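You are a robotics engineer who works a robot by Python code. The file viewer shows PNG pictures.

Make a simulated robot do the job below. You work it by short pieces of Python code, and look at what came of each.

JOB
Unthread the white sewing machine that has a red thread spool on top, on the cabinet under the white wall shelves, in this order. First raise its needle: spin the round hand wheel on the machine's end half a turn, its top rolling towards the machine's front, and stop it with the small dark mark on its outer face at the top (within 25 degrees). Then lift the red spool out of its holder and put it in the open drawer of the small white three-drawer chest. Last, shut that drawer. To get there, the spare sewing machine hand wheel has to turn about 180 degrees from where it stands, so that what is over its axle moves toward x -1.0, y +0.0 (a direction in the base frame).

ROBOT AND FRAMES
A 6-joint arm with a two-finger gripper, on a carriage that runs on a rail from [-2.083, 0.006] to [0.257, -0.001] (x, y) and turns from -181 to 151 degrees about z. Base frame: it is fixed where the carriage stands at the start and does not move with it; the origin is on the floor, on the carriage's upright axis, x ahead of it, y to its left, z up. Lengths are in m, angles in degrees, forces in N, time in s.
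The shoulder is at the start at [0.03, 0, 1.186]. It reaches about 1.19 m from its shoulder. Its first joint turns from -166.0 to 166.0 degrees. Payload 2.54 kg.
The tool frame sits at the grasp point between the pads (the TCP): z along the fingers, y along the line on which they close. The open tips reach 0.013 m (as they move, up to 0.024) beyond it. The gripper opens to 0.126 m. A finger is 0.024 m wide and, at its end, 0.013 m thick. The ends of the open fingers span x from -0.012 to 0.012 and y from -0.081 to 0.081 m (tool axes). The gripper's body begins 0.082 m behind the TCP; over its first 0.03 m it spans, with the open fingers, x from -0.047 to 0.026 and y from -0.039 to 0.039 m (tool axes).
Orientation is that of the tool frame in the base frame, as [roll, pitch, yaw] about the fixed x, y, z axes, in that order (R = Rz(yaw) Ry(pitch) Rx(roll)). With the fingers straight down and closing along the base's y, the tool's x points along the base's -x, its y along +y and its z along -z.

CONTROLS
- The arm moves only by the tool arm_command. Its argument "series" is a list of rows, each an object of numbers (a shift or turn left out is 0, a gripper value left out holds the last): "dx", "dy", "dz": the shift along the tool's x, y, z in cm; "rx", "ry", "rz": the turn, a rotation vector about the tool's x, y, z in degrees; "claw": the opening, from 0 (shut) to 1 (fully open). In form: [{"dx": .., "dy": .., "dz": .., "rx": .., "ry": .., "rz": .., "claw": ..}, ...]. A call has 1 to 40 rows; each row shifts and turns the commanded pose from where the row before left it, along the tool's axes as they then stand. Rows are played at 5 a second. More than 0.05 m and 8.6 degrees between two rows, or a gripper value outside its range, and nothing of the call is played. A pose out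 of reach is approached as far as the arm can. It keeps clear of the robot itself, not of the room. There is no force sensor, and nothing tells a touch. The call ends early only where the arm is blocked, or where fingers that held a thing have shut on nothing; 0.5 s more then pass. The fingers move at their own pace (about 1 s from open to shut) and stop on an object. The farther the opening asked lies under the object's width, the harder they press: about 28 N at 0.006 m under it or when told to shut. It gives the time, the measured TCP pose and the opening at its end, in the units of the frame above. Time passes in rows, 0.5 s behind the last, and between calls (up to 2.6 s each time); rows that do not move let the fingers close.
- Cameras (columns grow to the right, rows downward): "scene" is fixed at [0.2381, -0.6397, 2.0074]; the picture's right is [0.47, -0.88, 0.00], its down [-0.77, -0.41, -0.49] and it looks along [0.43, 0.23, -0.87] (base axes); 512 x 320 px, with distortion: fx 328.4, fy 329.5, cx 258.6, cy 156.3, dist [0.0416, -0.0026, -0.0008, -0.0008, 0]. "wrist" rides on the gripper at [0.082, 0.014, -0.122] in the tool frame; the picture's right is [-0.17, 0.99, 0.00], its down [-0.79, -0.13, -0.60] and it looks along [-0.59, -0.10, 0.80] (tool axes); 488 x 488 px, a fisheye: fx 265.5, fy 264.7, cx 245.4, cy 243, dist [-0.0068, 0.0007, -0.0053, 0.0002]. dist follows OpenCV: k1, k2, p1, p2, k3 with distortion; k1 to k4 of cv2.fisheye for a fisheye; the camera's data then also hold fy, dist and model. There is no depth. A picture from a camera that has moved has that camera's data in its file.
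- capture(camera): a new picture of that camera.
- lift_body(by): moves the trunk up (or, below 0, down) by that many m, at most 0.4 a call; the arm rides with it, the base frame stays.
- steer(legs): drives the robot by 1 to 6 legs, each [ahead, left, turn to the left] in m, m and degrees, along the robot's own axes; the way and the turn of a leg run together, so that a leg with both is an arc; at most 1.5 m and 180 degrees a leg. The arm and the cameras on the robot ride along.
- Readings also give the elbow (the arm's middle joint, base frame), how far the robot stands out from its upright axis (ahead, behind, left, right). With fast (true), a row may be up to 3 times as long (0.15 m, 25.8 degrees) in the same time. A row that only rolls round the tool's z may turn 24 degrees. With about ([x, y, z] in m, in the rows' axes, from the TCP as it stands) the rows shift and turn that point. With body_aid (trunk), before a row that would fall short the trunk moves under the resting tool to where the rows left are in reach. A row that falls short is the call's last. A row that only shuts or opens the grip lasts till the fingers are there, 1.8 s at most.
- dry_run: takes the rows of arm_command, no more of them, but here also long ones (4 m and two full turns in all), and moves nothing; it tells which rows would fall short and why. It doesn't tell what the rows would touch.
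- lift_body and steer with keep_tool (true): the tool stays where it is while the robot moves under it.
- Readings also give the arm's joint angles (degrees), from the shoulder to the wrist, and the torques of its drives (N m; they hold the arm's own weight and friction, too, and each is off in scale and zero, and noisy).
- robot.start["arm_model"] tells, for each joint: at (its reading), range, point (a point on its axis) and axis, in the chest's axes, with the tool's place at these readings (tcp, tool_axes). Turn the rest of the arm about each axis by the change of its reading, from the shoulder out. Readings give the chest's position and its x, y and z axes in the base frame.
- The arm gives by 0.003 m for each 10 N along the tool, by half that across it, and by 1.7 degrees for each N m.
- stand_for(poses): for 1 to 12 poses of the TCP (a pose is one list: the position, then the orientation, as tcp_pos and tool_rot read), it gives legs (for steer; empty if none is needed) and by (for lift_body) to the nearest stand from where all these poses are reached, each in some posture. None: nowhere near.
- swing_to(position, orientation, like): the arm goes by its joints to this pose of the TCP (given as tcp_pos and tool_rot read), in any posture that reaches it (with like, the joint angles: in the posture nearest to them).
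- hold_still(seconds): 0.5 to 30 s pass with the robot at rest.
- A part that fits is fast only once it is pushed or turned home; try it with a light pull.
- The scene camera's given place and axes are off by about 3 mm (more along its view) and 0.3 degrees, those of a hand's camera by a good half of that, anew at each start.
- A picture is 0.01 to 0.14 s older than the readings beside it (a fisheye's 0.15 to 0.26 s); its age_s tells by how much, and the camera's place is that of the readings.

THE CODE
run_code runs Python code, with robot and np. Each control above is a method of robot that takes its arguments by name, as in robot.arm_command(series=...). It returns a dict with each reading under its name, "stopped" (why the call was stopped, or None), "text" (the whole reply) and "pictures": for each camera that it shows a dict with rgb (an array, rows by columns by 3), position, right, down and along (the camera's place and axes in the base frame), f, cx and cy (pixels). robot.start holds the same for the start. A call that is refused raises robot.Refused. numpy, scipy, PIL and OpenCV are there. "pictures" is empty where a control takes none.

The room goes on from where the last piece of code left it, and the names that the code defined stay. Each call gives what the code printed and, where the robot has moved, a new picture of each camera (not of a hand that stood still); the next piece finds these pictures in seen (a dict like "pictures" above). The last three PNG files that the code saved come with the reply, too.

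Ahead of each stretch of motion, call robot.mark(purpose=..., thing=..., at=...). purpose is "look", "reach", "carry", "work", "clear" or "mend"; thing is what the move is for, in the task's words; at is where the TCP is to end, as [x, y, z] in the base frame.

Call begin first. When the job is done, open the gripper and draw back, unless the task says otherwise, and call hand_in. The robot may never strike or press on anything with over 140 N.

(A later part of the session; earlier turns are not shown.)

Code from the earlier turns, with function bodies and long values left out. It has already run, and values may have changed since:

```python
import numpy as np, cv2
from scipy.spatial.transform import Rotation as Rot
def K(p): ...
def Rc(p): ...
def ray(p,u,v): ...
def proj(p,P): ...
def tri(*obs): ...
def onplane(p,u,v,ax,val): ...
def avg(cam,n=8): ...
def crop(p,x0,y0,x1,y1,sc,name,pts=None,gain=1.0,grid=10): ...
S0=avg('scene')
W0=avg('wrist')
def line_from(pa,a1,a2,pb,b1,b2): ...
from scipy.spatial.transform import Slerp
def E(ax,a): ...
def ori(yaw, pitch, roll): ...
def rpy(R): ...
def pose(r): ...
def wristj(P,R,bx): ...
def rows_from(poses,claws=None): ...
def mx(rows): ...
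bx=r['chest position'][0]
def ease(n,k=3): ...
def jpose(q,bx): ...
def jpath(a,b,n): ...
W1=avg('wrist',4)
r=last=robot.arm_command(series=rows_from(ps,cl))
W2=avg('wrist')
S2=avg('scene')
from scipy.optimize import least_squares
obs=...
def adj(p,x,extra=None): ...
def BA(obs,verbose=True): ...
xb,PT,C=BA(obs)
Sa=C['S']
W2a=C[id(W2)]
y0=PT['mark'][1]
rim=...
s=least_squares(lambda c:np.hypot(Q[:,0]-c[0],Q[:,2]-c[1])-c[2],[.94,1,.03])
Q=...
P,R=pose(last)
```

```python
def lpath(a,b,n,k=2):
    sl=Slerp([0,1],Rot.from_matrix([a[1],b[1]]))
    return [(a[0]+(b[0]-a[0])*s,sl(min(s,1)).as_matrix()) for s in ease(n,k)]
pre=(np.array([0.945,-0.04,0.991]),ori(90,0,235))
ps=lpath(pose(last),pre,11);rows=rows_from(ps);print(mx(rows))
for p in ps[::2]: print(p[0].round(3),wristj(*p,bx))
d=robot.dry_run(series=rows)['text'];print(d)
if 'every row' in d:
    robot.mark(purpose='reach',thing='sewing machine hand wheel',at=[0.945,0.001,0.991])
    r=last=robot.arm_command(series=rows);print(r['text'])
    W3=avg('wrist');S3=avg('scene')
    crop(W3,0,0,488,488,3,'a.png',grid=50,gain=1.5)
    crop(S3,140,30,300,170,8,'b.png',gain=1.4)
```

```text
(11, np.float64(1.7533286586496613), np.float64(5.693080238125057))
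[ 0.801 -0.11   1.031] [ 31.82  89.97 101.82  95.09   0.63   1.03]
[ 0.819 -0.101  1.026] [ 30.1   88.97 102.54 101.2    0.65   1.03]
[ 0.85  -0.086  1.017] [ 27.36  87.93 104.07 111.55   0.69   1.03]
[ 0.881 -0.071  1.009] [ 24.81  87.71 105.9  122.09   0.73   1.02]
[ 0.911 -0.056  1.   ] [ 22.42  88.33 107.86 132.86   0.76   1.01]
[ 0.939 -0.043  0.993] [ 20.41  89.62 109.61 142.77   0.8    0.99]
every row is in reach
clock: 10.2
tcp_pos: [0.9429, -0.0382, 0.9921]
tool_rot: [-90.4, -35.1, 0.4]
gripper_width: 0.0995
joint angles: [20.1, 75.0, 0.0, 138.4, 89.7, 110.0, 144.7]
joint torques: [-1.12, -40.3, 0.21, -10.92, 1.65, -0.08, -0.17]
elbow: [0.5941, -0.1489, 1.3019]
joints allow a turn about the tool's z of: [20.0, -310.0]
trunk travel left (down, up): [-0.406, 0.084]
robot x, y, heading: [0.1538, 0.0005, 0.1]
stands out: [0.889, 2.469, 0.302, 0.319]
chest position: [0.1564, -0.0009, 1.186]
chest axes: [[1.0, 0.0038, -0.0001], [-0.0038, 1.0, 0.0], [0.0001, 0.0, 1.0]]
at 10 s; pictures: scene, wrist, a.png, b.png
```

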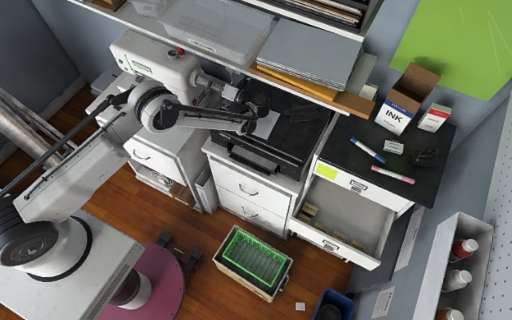

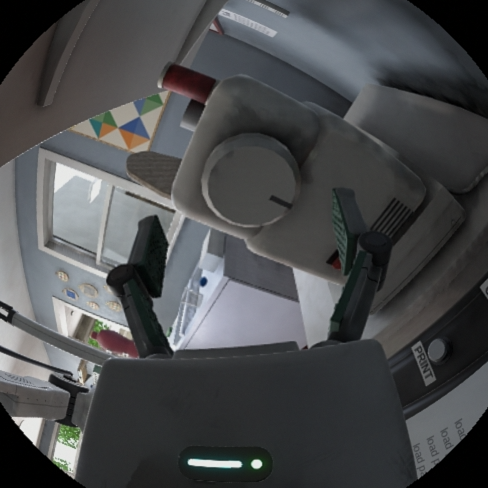

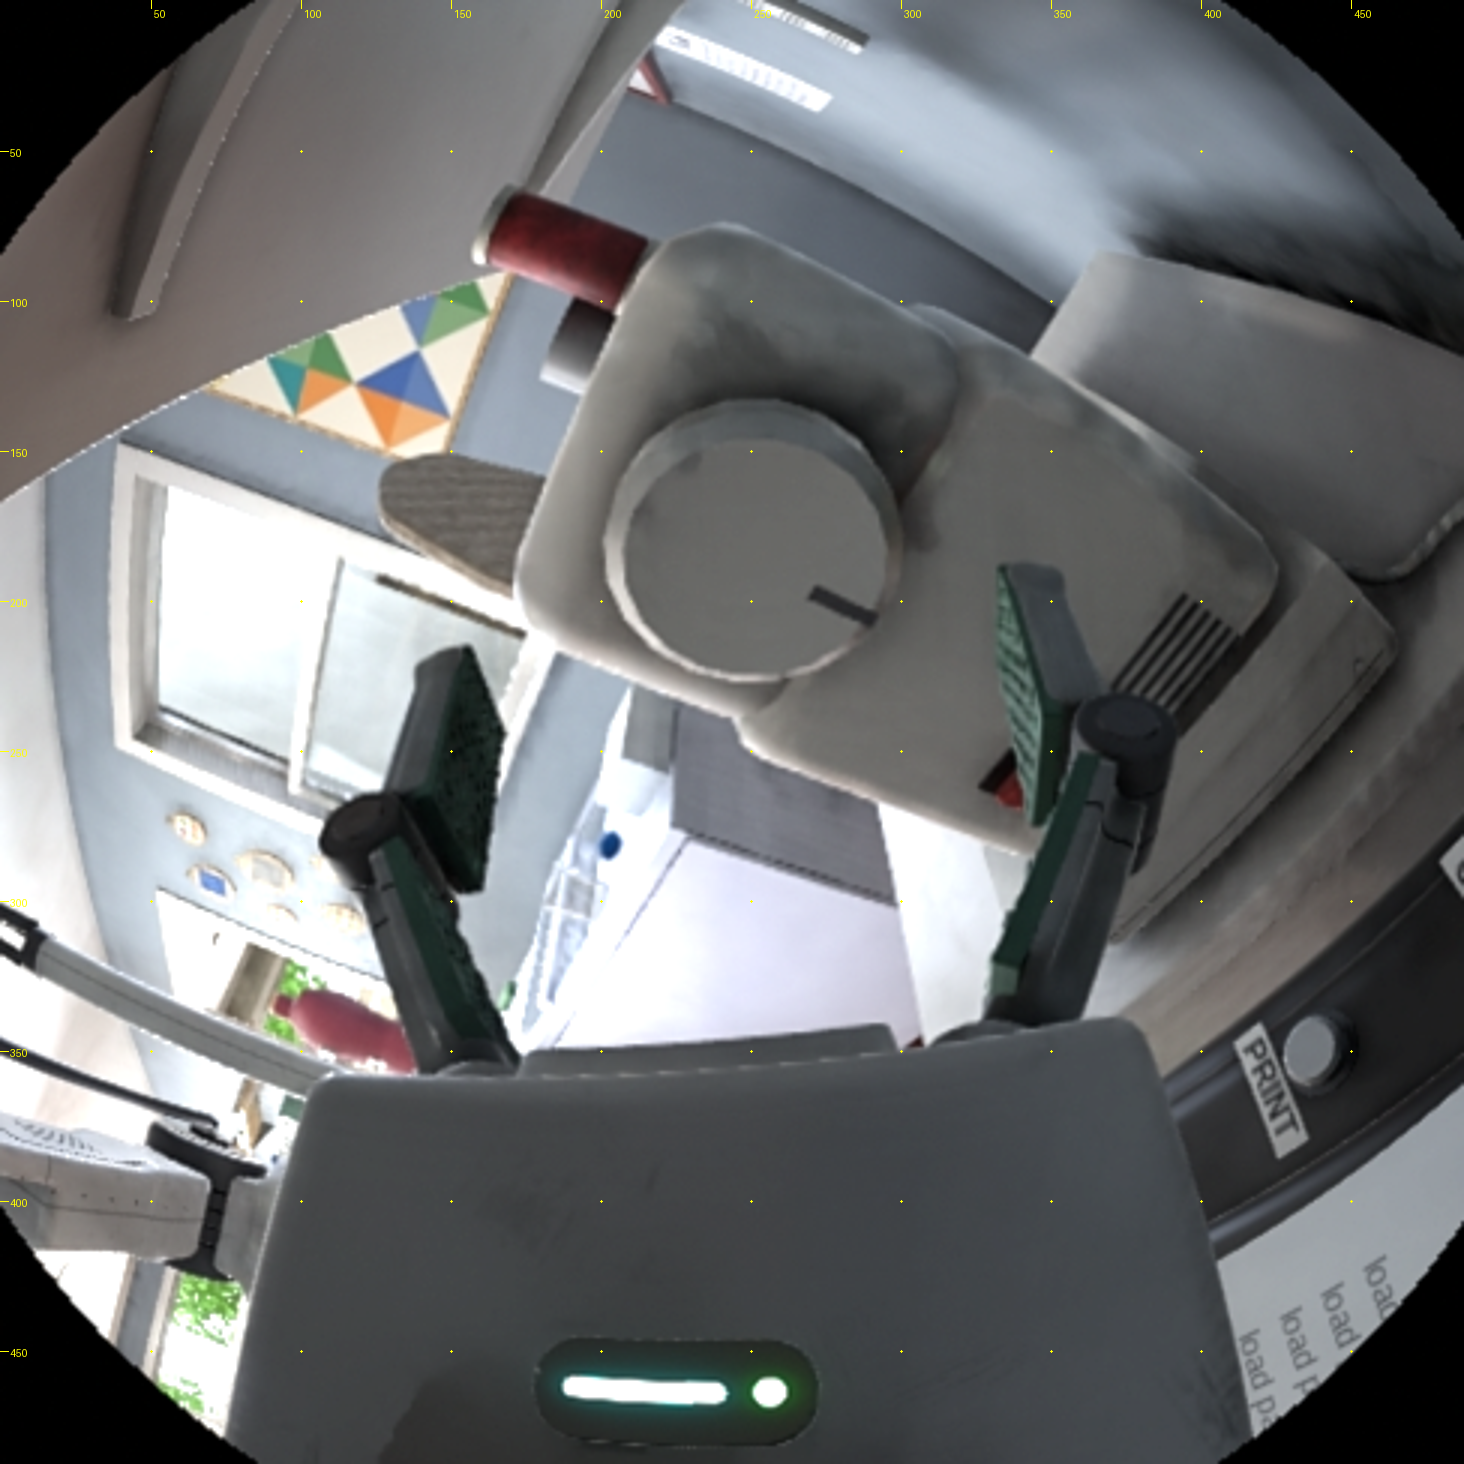

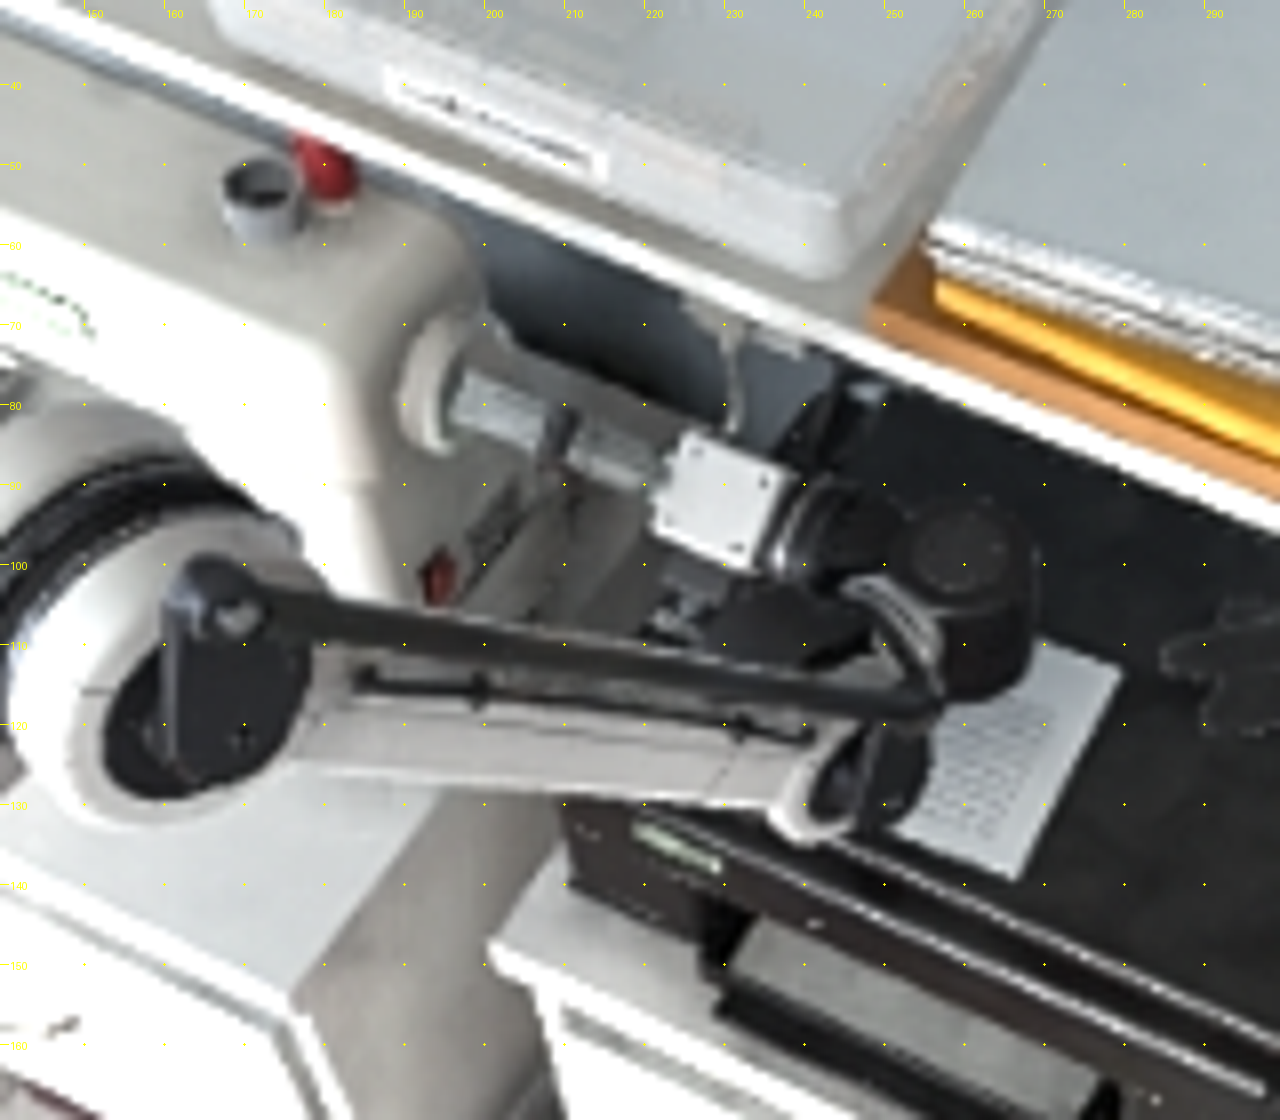

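```python
crop(W3,190,120,310,240,10,'a.png',gain=1.8)
crop(W3,145,50,235,140,12,'b.png',gain=1.8)
obs['markin']=[(W2,337,176.5),(W3,270.3,196.3)]
obs['mark'].append((W3,280.7,201.2))
obs['spooltop'].append((W3,163,74))
obs['bracket']=[(W2,305,13),(W3,42,106)]
obs['bedbot'].append((W3,370.5,314))
obs['wheel'].append((W3,251.3,186))
xb,PT,C=BA(obs)
Sa=C['S'];W2a=C[id(W2)];W1a=C[id(W1)];W3a=C[id(W3)]
print(tri(*obs['markin']))
```

```text
scene [ 0.0007 -0.0007  0.0037] [0.12 0.36 0.26] wrist [ 0.0005 -0.0008  0.0013] [-0.11  0.17  0.16] rms 0.54
mark [0.9492 0.0085 0.9663] [0.0017 0.0021 0.0015]
switch [0.9128 0.0285 0.8648] [0.0023 0.003  0.0025]
bed [0.8505 0.0324 0.8246] [0.0019 0.0027 0.0025]
spooltop [0.9883 0.1035 1.0984] [0.0021 0.0025 0.0017]
spoolbase [0.9913 0.109  1.0448] [0.0032 0.0043 0.0021]
cup [0.962  0.1277 1.0636] [0.0026 0.0032 0.0018]
green [0.8756 0.348  0.984 ] [0.0027 0.0042 0.0023]
wheel [0.9497 0.0107 0.9895] [0.0017 0.0021 0.0014]
paper [ 1.0047 -0.132   0.886 ] [0.0176 0.008  0.0181]
copy [ 1.0115 -0.1073  0.8792] [0.0118 0.0066 0.0124]
drTL [ 0.6313 -0.5618  0.8841] [0.0043 0.0023 0.0042]
drTR [ 0.6289 -0.8906  0.8808] [0.004  0.004  0.0046]
drBL [ 0.6234 -0.5636  0.7827] [0.0046 0.0026 0.0057]
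drBR [ 0.6247 -0.8894  0.779 ] [0.0044 0.0045 0.006 ]
pc [ 0.7895 -0.5358  0.7291] [0.0055 0.0025 0.0061]
hl [ 0.7828 -0.2505  0.5507] [0.0063 0.0029 0.0084]
hr [ 0.784  -0.3482  0.548 ] [0.0068 0.0026 0.0091]
led [ 0.8355 -0.2478  0.8344] [0.0055 0.0026 0.0051]
menu [ 0.9791 -0.0886  0.8433] [0.0241 0.0173 0.033 ]
bedL [0.8464 0.4171 0.8278] [0.003  0.0057 0.0041]
bedbot [0.8493 0.0363 0.7605] [0.0015 0.0022 0.0022]
markin [0.9492 0.0086 0.9744] [0.0017 0.0021 0.0014]
bracket [0.9516 0.0156 1.1666] [0.002  0.0022 0.002 ]
(array([0.9482, 0.0102, 0.9746]), [0.0, 0.0])
at 10 s; pictures: a.png, b.png
```

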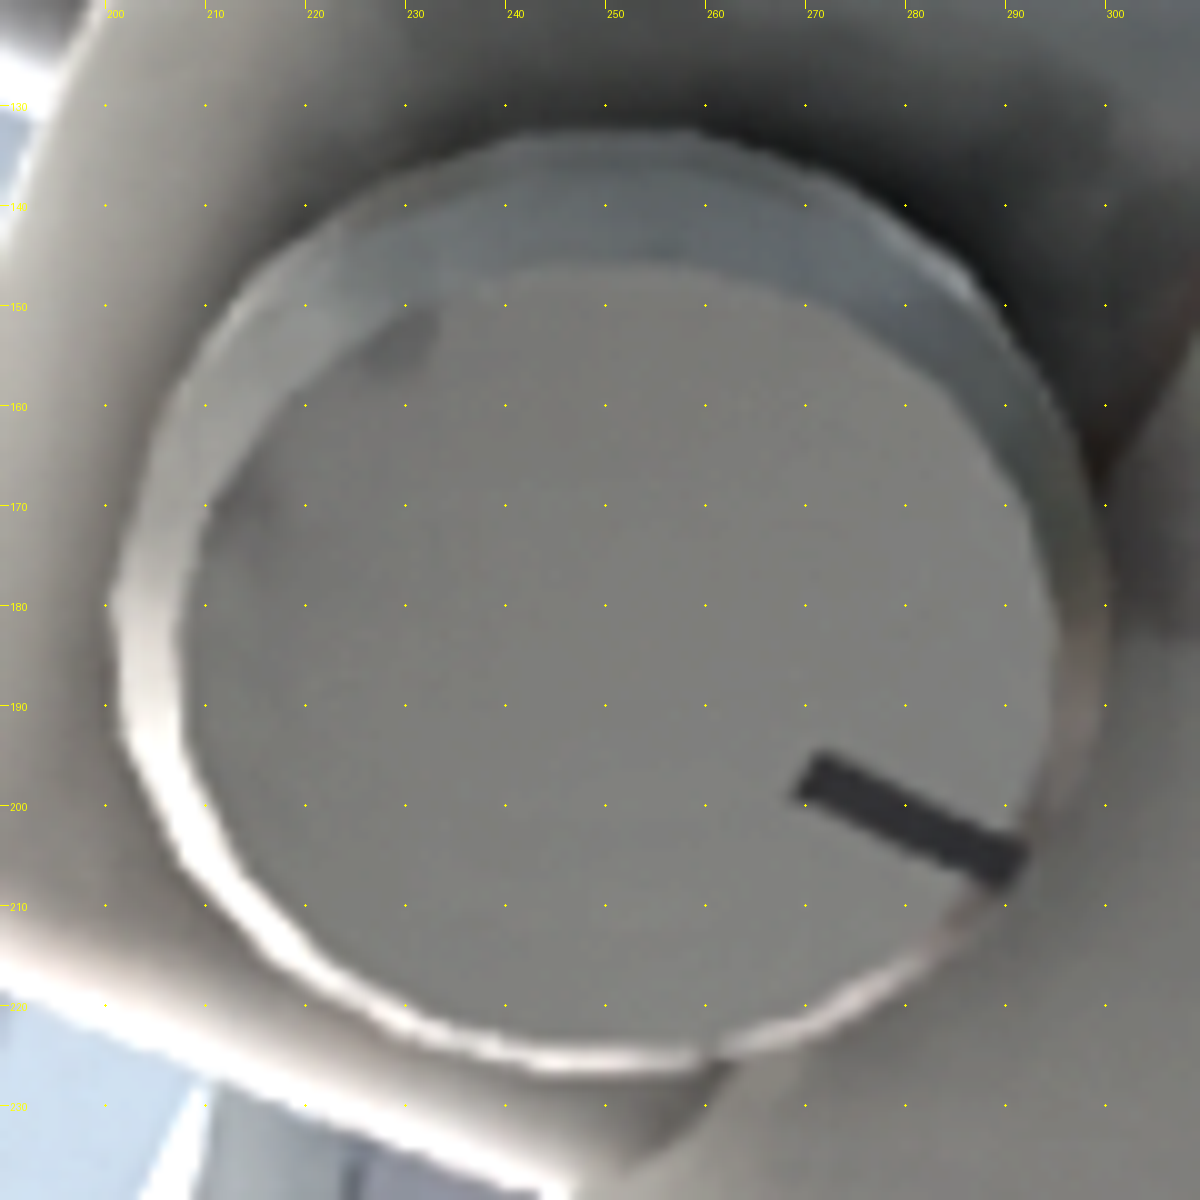

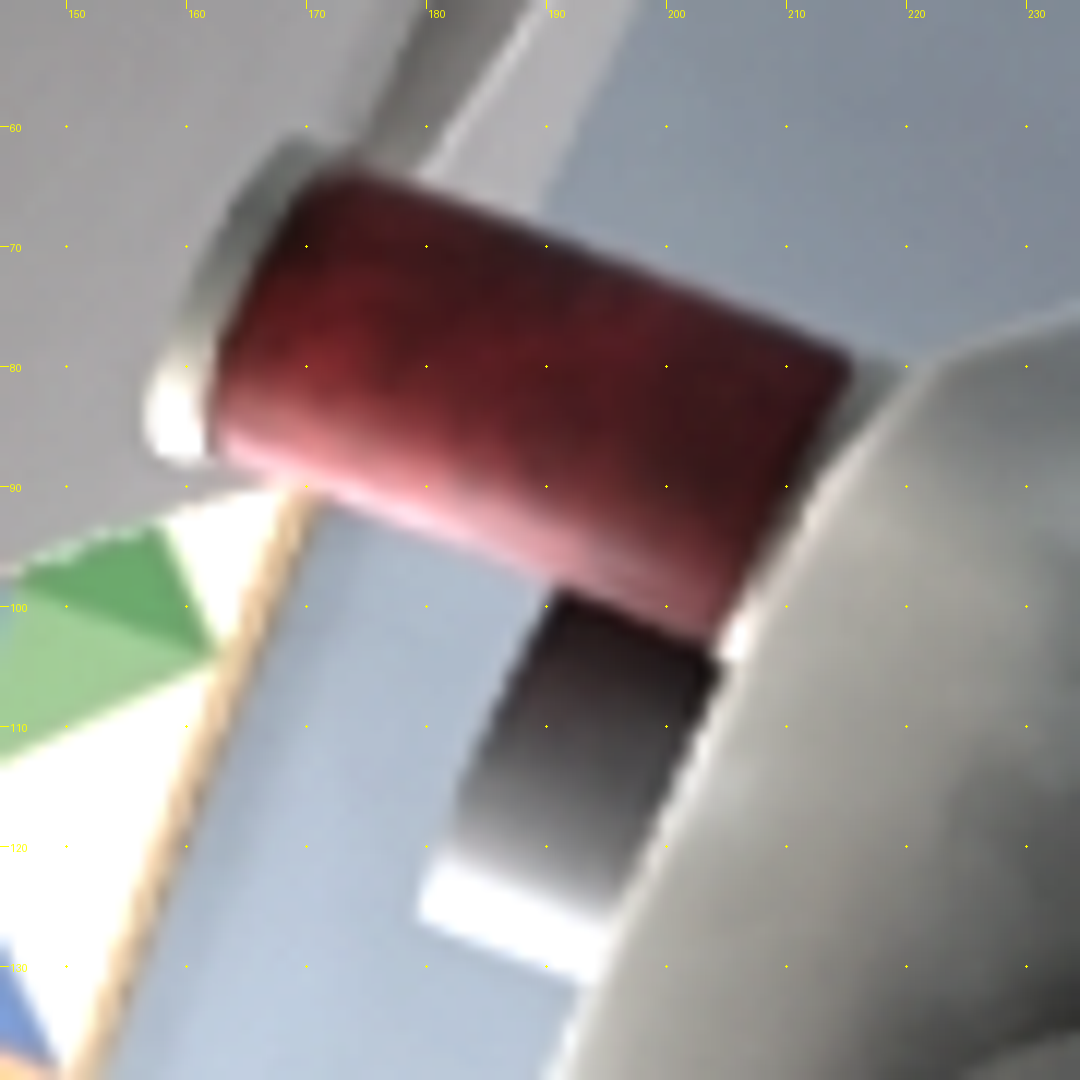

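```python
def fitcirc(sets,x0):
    def f(c):
        return np.concatenate([[np.hypot(*(onplane(p,*q,1,c[1])[[0,2]]-c[[0,2]]))-c[3] for q in qs] for p,qs in sets])
    s=least_squares(f,x0,diff_step=None);return s
def onplane(p,u,v,ax,val):
    o,d=ray(p,u,v);return (o+d*(val-o[ax])/d[ax])
np.set_printoptions(precision=4,suppress=True)
face3=[(207.3,182),(210.5,170),(220,157),(235,149),(250,145.5),(270,150),(285,160),(293,172),(295,185),(282,213.5),(270,220.5),(250,224),(232,220.5),(215,209),(208,194)]
out3=[(250,132.3),(270,136.3),(286,146.5),(296,161),(230,137.5),(215,147),(205,163)]
out2=[(301.3,163),(304,151),(311,141),(320,134.5),(329,132.3),(303,176),(340,135)]
s=fitcirc([(W2a,rim),(W3a,face3)],np.array([.949,.01,.99,.031]));print('face',s.x,np.abs(s.fun).max())
wc=s.x
s=fitcirc([(W2a,out2),(W3a,out3)],np.array([.949,.03,.99,.035]));print('back',s.x,np.abs(s.fun).max())
for y in (0.014,0.017,0.02,0.023,0.026,0.029):
    print(y,[np.round(np.hypot(*(onplane(W3a,*q,1,y)[[0,2]]-wc[[0,2]])),4) for q in [(250,227.3),(230,223),(270,223.5),(200.7,181),(300.3,181),(250,132.3),(250,136.5)]])
for q in [(245,247),(330,283),(396,197),(413,212)]: print(onplane(W3a,*q,1,0.035))
print('shelf low',line_from(W2a,(284,0),(187,68),W3a,(0,167),(165,91)))
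print('shelf low',line_from(W3a,(0,167),(165,91),Sa,(160,37.5),(348,115.5)))
print('shelf low',line_from(W2a,(284,0),(187,68),Sa,(160,37.5),(348,115.5)))
print(tri((W2a,311.3,105.3),(W3a,212.5,92.5)),tri((W2a,304.5,70.7),(W3a,162.7,73.5)))
```

```text
face [0.9492 0.0086 0.9892 0.0309] 0.0013491714207110386
back [0.9483 0.0246 0.9889 0.0369] 0.0005705250083554991
0.014 [np.float64(0.0364), np.float64(0.0361), np.float64(0.0361), np.float64(0.0363), np.float64(0.0352), np.float64(0.0388), np.float64(0.0358)]
0.017 [np.float64(0.0384), np.float64(0.038), np.float64(0.038), np.float64(0.0367), np.float64(0.0358), np.float64(0.0381), np.float64(0.0351)]
0.02 [np.float64(0.0404), np.float64(0.0398), np.float64(0.0399), np.float64(0.0371), np.float64(0.0365), np.float64(0.0374), np.float64(0.0343)]
0.023 [np.float64(0.0424), np.float64(0.0416), np.float64(0.0419), np.float64(0.0376), np.float64(0.0372), np.float64(0.0367), np.float64(0.0336)]
0.026 [np.float64(0.0444), np.float64(0.0434), np.float64(0.0438), np.float64(0.0382), np.float64(0.0379), np.float64(0.036), np.float64(0.0329)]
0.029 [np.float64(0.0464), np.float64(0.0453), np.float64(0.0457), np.float64(0.0388), np.float64(0.0387), np.float64(0.0353), np.float64(0.0321)]
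[0.882  0.035  0.9619]
[0.8763 0.035  0.8563]
[0.9929 0.035  0.8618]
[0.9908 0.035  0.8317]
shelf low [array([ 0.913, -0.015,  1.174]), array([0.91 , 0.571, 1.175])]
shelf low [array([ 0.897, -0.003,  1.197]), array([0.792, 1.154, 1.336])]
shelf low [array([ 0.914, -0.012,  1.175]), array([0.916, 0.609, 1.178])]
(array([0.9878, 0.1035, 1.046 ]), [0.0001, 0.0001]) (array([0.9886, 0.1035, 1.0986]), [0.0004, 0.0004])
at 10 s; pictures: none, as the robot has not moved
```

```python
g=(np.array([0.9485,0.006,0.9893]),ori(90,0,235))
ps=lpath(pose(last),g,5,1);rows=rows_from(ps)+[{'claw':0.5}];print(mx(rows))
robot.mark(purpose='reach',thing='sewing machine hand wheel',at=g[0].tolist())
r=last=robot.arm_command(series=rows);print(r['text'])
W4=avg('wrist',4);S4=avg('scene',4)
crop(W4,120,60,380,340,5,'a.png',grid=20,gain=1.7)
crop(S4,160,40,260,120,12,'b.png',gain=1.4)
```

```text
(6, np.float64(1.030182381738773), np.float64(0.08824511580153471))
clock: 12.4
tcp_pos: [0.9465, 0.0042, 0.9893]
tool_rot: [-89.6, -35.0, -0.4]
gripper_width: 0.0691
joint angles: [17.1, 74.5, 0.0, 140.2, 90.4, 106.5, 145.1]
joint torques: [-0.44, -36.62, 0.06, -10.12, 0.23, -0.86, -0.21]
elbow: [0.6, -0.1251, 1.3059]
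joints allow a turn about the tool's z of: [20.0, -310.0]
trunk travel left (down, up): [-0.406, 0.084]
robot x, y, heading: [0.1537, 0.0005, 0.1]
stands out: [0.892, 2.469, 0.302, 0.275]
chest position: [0.156, -0.0002, 1.1858]
chest axes: [[1.0, 0.0038, 0.0006], [-0.0038, 1.0, 0.0], [-0.0006, 0.0, 1.0]]
at 12 s; pictures: scene, wrist, a.png, b.png
```

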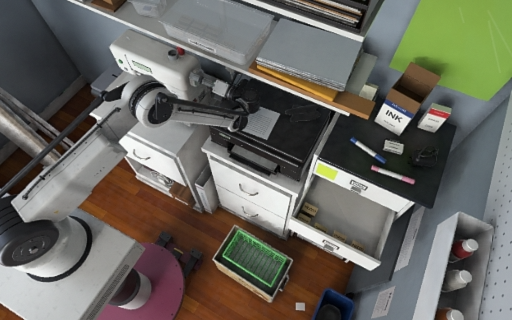

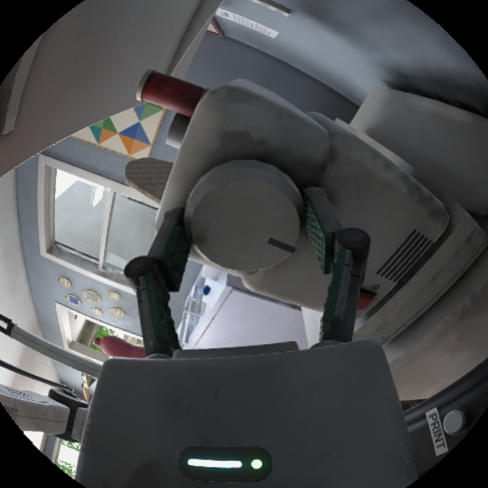

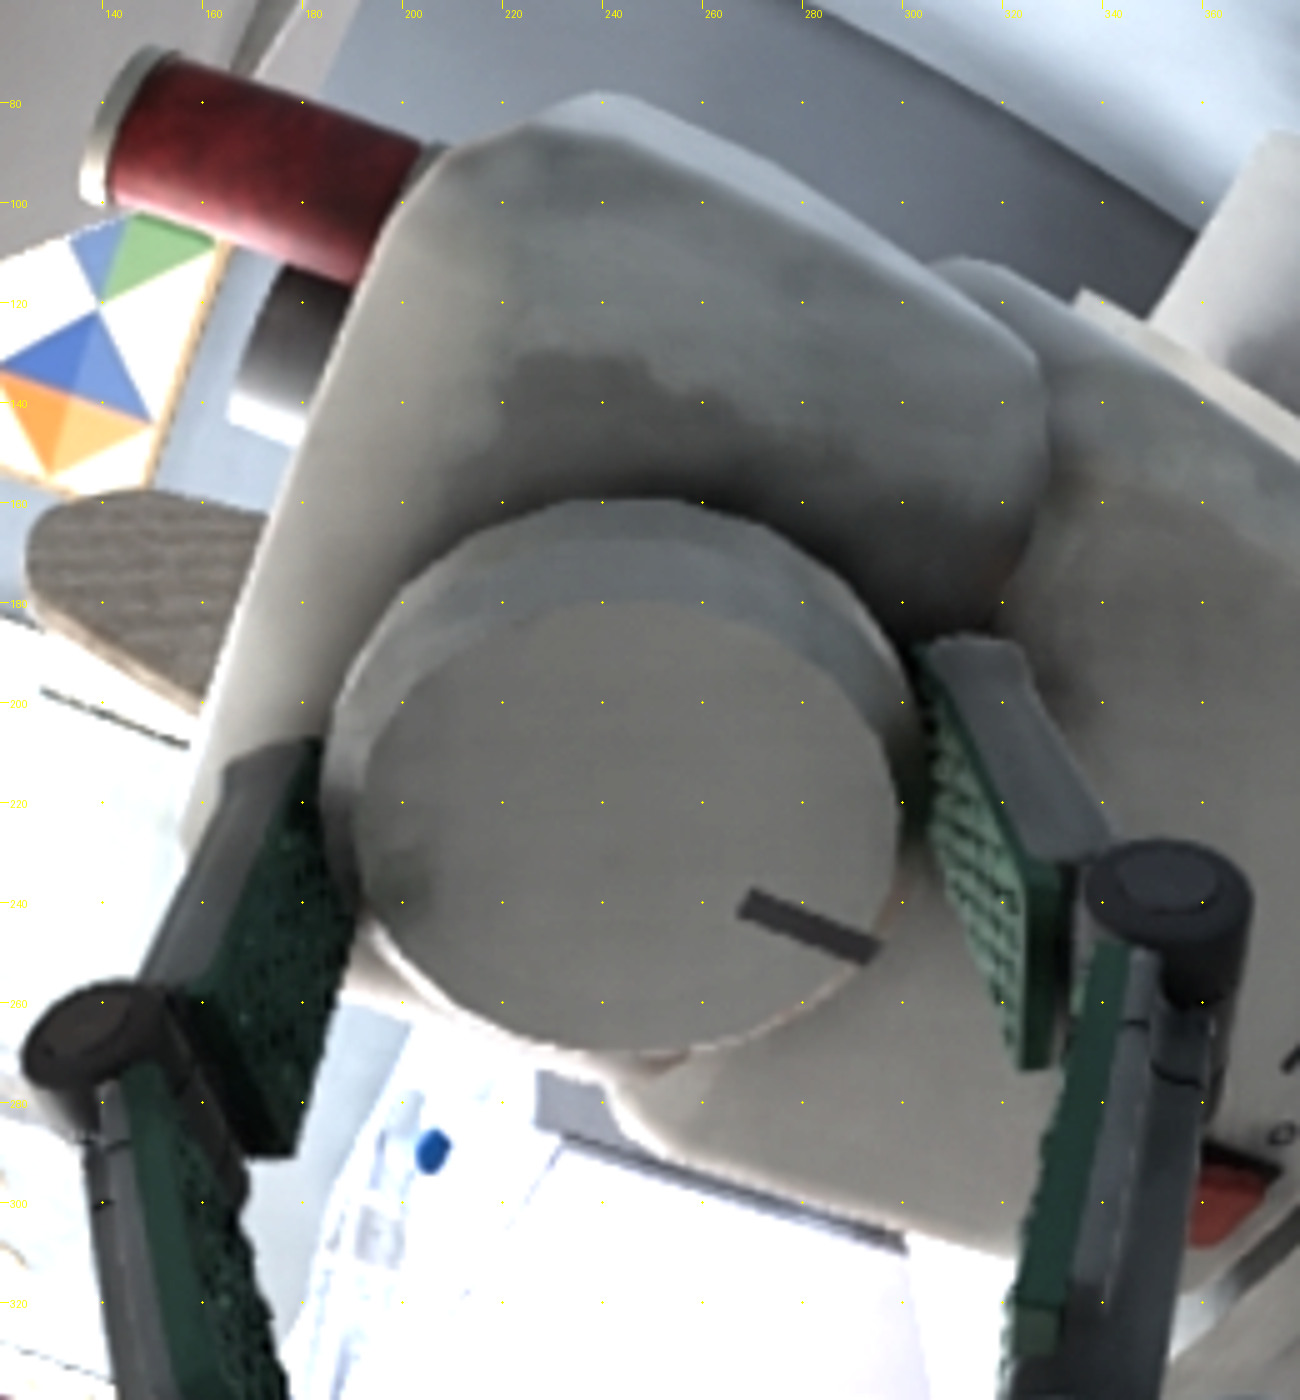

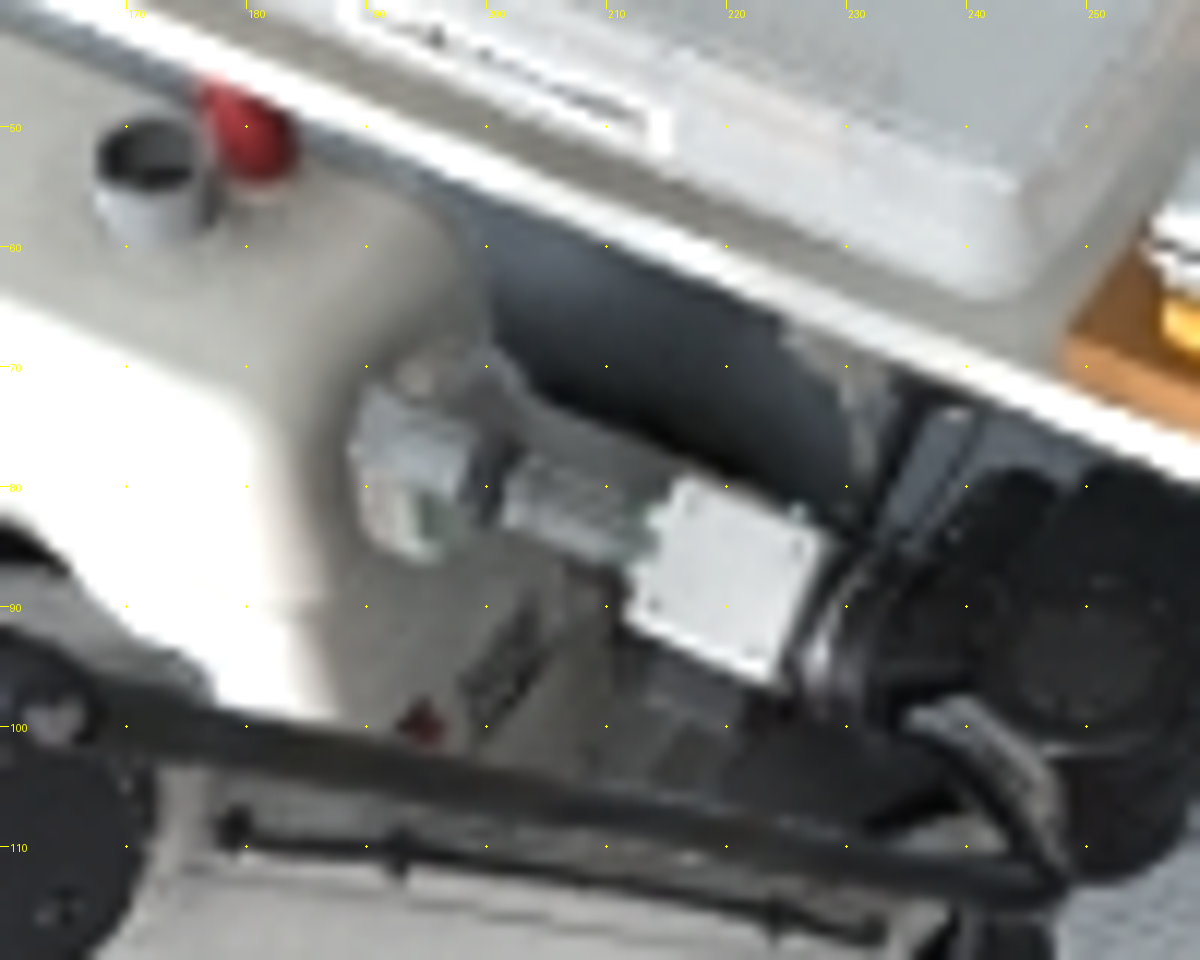

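```python
obs['markin'].append((W4,268.3,240));obs['mark'].append((W4,281.3,245));obs['spooltop'].append((W4,142,83.5))
obs['markout']=[(W2,337.5,187),(W3,291,206.3),(W4,294.3,250.3)]
obs['bracket'].append((W4,4,133))
xb,PT,C=BA(obs,False)
Sa=C['S'];W2a=C[id(W2)];W1a=C[id(W1)];W3a=C[id(W3)];W4a=C[id(W4)]
print(xb[6:9],np.degrees(xb[9:12]));print({k:PT[k] for k in ('markin','markout','spooltop','bracket')})
face4=[(191,222),(194,211),(204,196),(222,184),(245,179),(270,183),(288,196),(297,211),(299,228),(280,260.5),(260,268.5),(240,269.5),(220,265),(203,253)]
s=fitcirc([(W2a,rim),(W3a,face3),(W4a,face4)],wc);print(s.x,np.abs(s.fun).max())
P,R=pose(last)
for cam in (W4,W4a):
  for y in (0.007,0.009,0.011):
    Q=np.array([onplane(cam,*q,1,y) for q in face4])
    c=least_squares(lambda c:np.hypot(Q[:,0]-c[0],Q[:,2]-c[1])-c[2],[.94,1,.03]).x
    print(y,c,R.T@(np.array([c[0],y,c[1]])-P))
print(R.T@(W4['position']-P))
```

```text
[-0.0002 -0.0008  0.001 ] [-0.1272  0.1601  0.156 ]
{'markin': array([0.948 , 0.0078, 0.9753]), 'markout': array([0.9476, 0.0083, 0.9577]), 'spooltop': array([0.9869, 0.102 , 1.0992]), 'bracket': array([0.9498, 0.0147, 1.1661])}
[0.9482 0.0082 0.9899 0.0307] 0.001849477594829091
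0.007 [0.9474 0.9902 0.0306] [ 0.0013 -0.0002  0.0028]
0.009 [0.9462 0.9896 0.0311] [-0.0001 -0.0004  0.0048]
0.011 [0.945  0.9891 0.0316] [-0.0014 -0.0006  0.0068]
0.007 [0.9493 0.9906 0.0303] [0.003  0.0006 0.0028]
0.009 [0.9481 0.99   0.0308] [0.0017 0.0004 0.0048]
0.011 [0.9469 0.9894 0.0312] [0.0004 0.0002 0.0068]
[ 0.0826  0.0133 -0.1209]
at 12 s; pictures: none, as the robot has not moved
```

```python
a=np.diff(ease(15,2))*-181
rows=[{'rz':float(x)} for x in a];rows[0].update(dy=-0.15,dx=0.06)
print('top moves toward',(R@E('z',-10)@R.T)@[0,0,1],mx(rows))
d=robot.dry_run(series=rows)['text'];print(d)
if 'every row' in d:
    robot.mark(purpose='work',thing='sewing machine hand wheel',at=[0.948,0.005,0.99])
    r=last=robot.arm_command(series=rows);print(r['text'])
    W5=avg('wrist',6);S5=avg('scene',4)
    crop(W5,0,0,488,488,3,'a.png',grid=50,gain=1.5)
    crop(W5,150,130,350,310,7,'c.png',gain=1.6)
    crop(S5,160,40,260,120,12,'b.png',gain=1.4)
```

```text
top moves toward [-0.1736  0.0006  0.9848] (15, np.float64(0.16155494421403513), np.float64(13.507462686567184))
every row is in reach
clock: 16.0
tcp_pos: [0.9465, 0.0044, 0.9891]
tool_rot: [89.4, 36.0, 179.8]
gripper_width: 0.0691
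joint angles: [17.0, 74.7, 0.0, 140.0, 90.5, 106.9, -35.8]
joint torques: [-2.7, -36.33, 0.12, -11.65, 2.12, -0.76, 0.01]
elbow: [0.5977, -0.1235, 1.3004]
joints allow a turn about the tool's z of: [200.0, -130.0]
trunk travel left (down, up): [-0.406, 0.084]
robot x, y, heading: [0.1538, 0.0005, 0.1]
stands out: [0.839, 2.469, 0.302, 0.275]
chest position: [0.1563, -0.0004, 1.1857]
chest axes: [[1.0, 0.0038, 0.0005], [-0.0038, 1.0, 0.0001], [-0.0005, -0.0001, 1.0]]
at 16 s; pictures: scene, wrist, a.png, c.png, b.png
```

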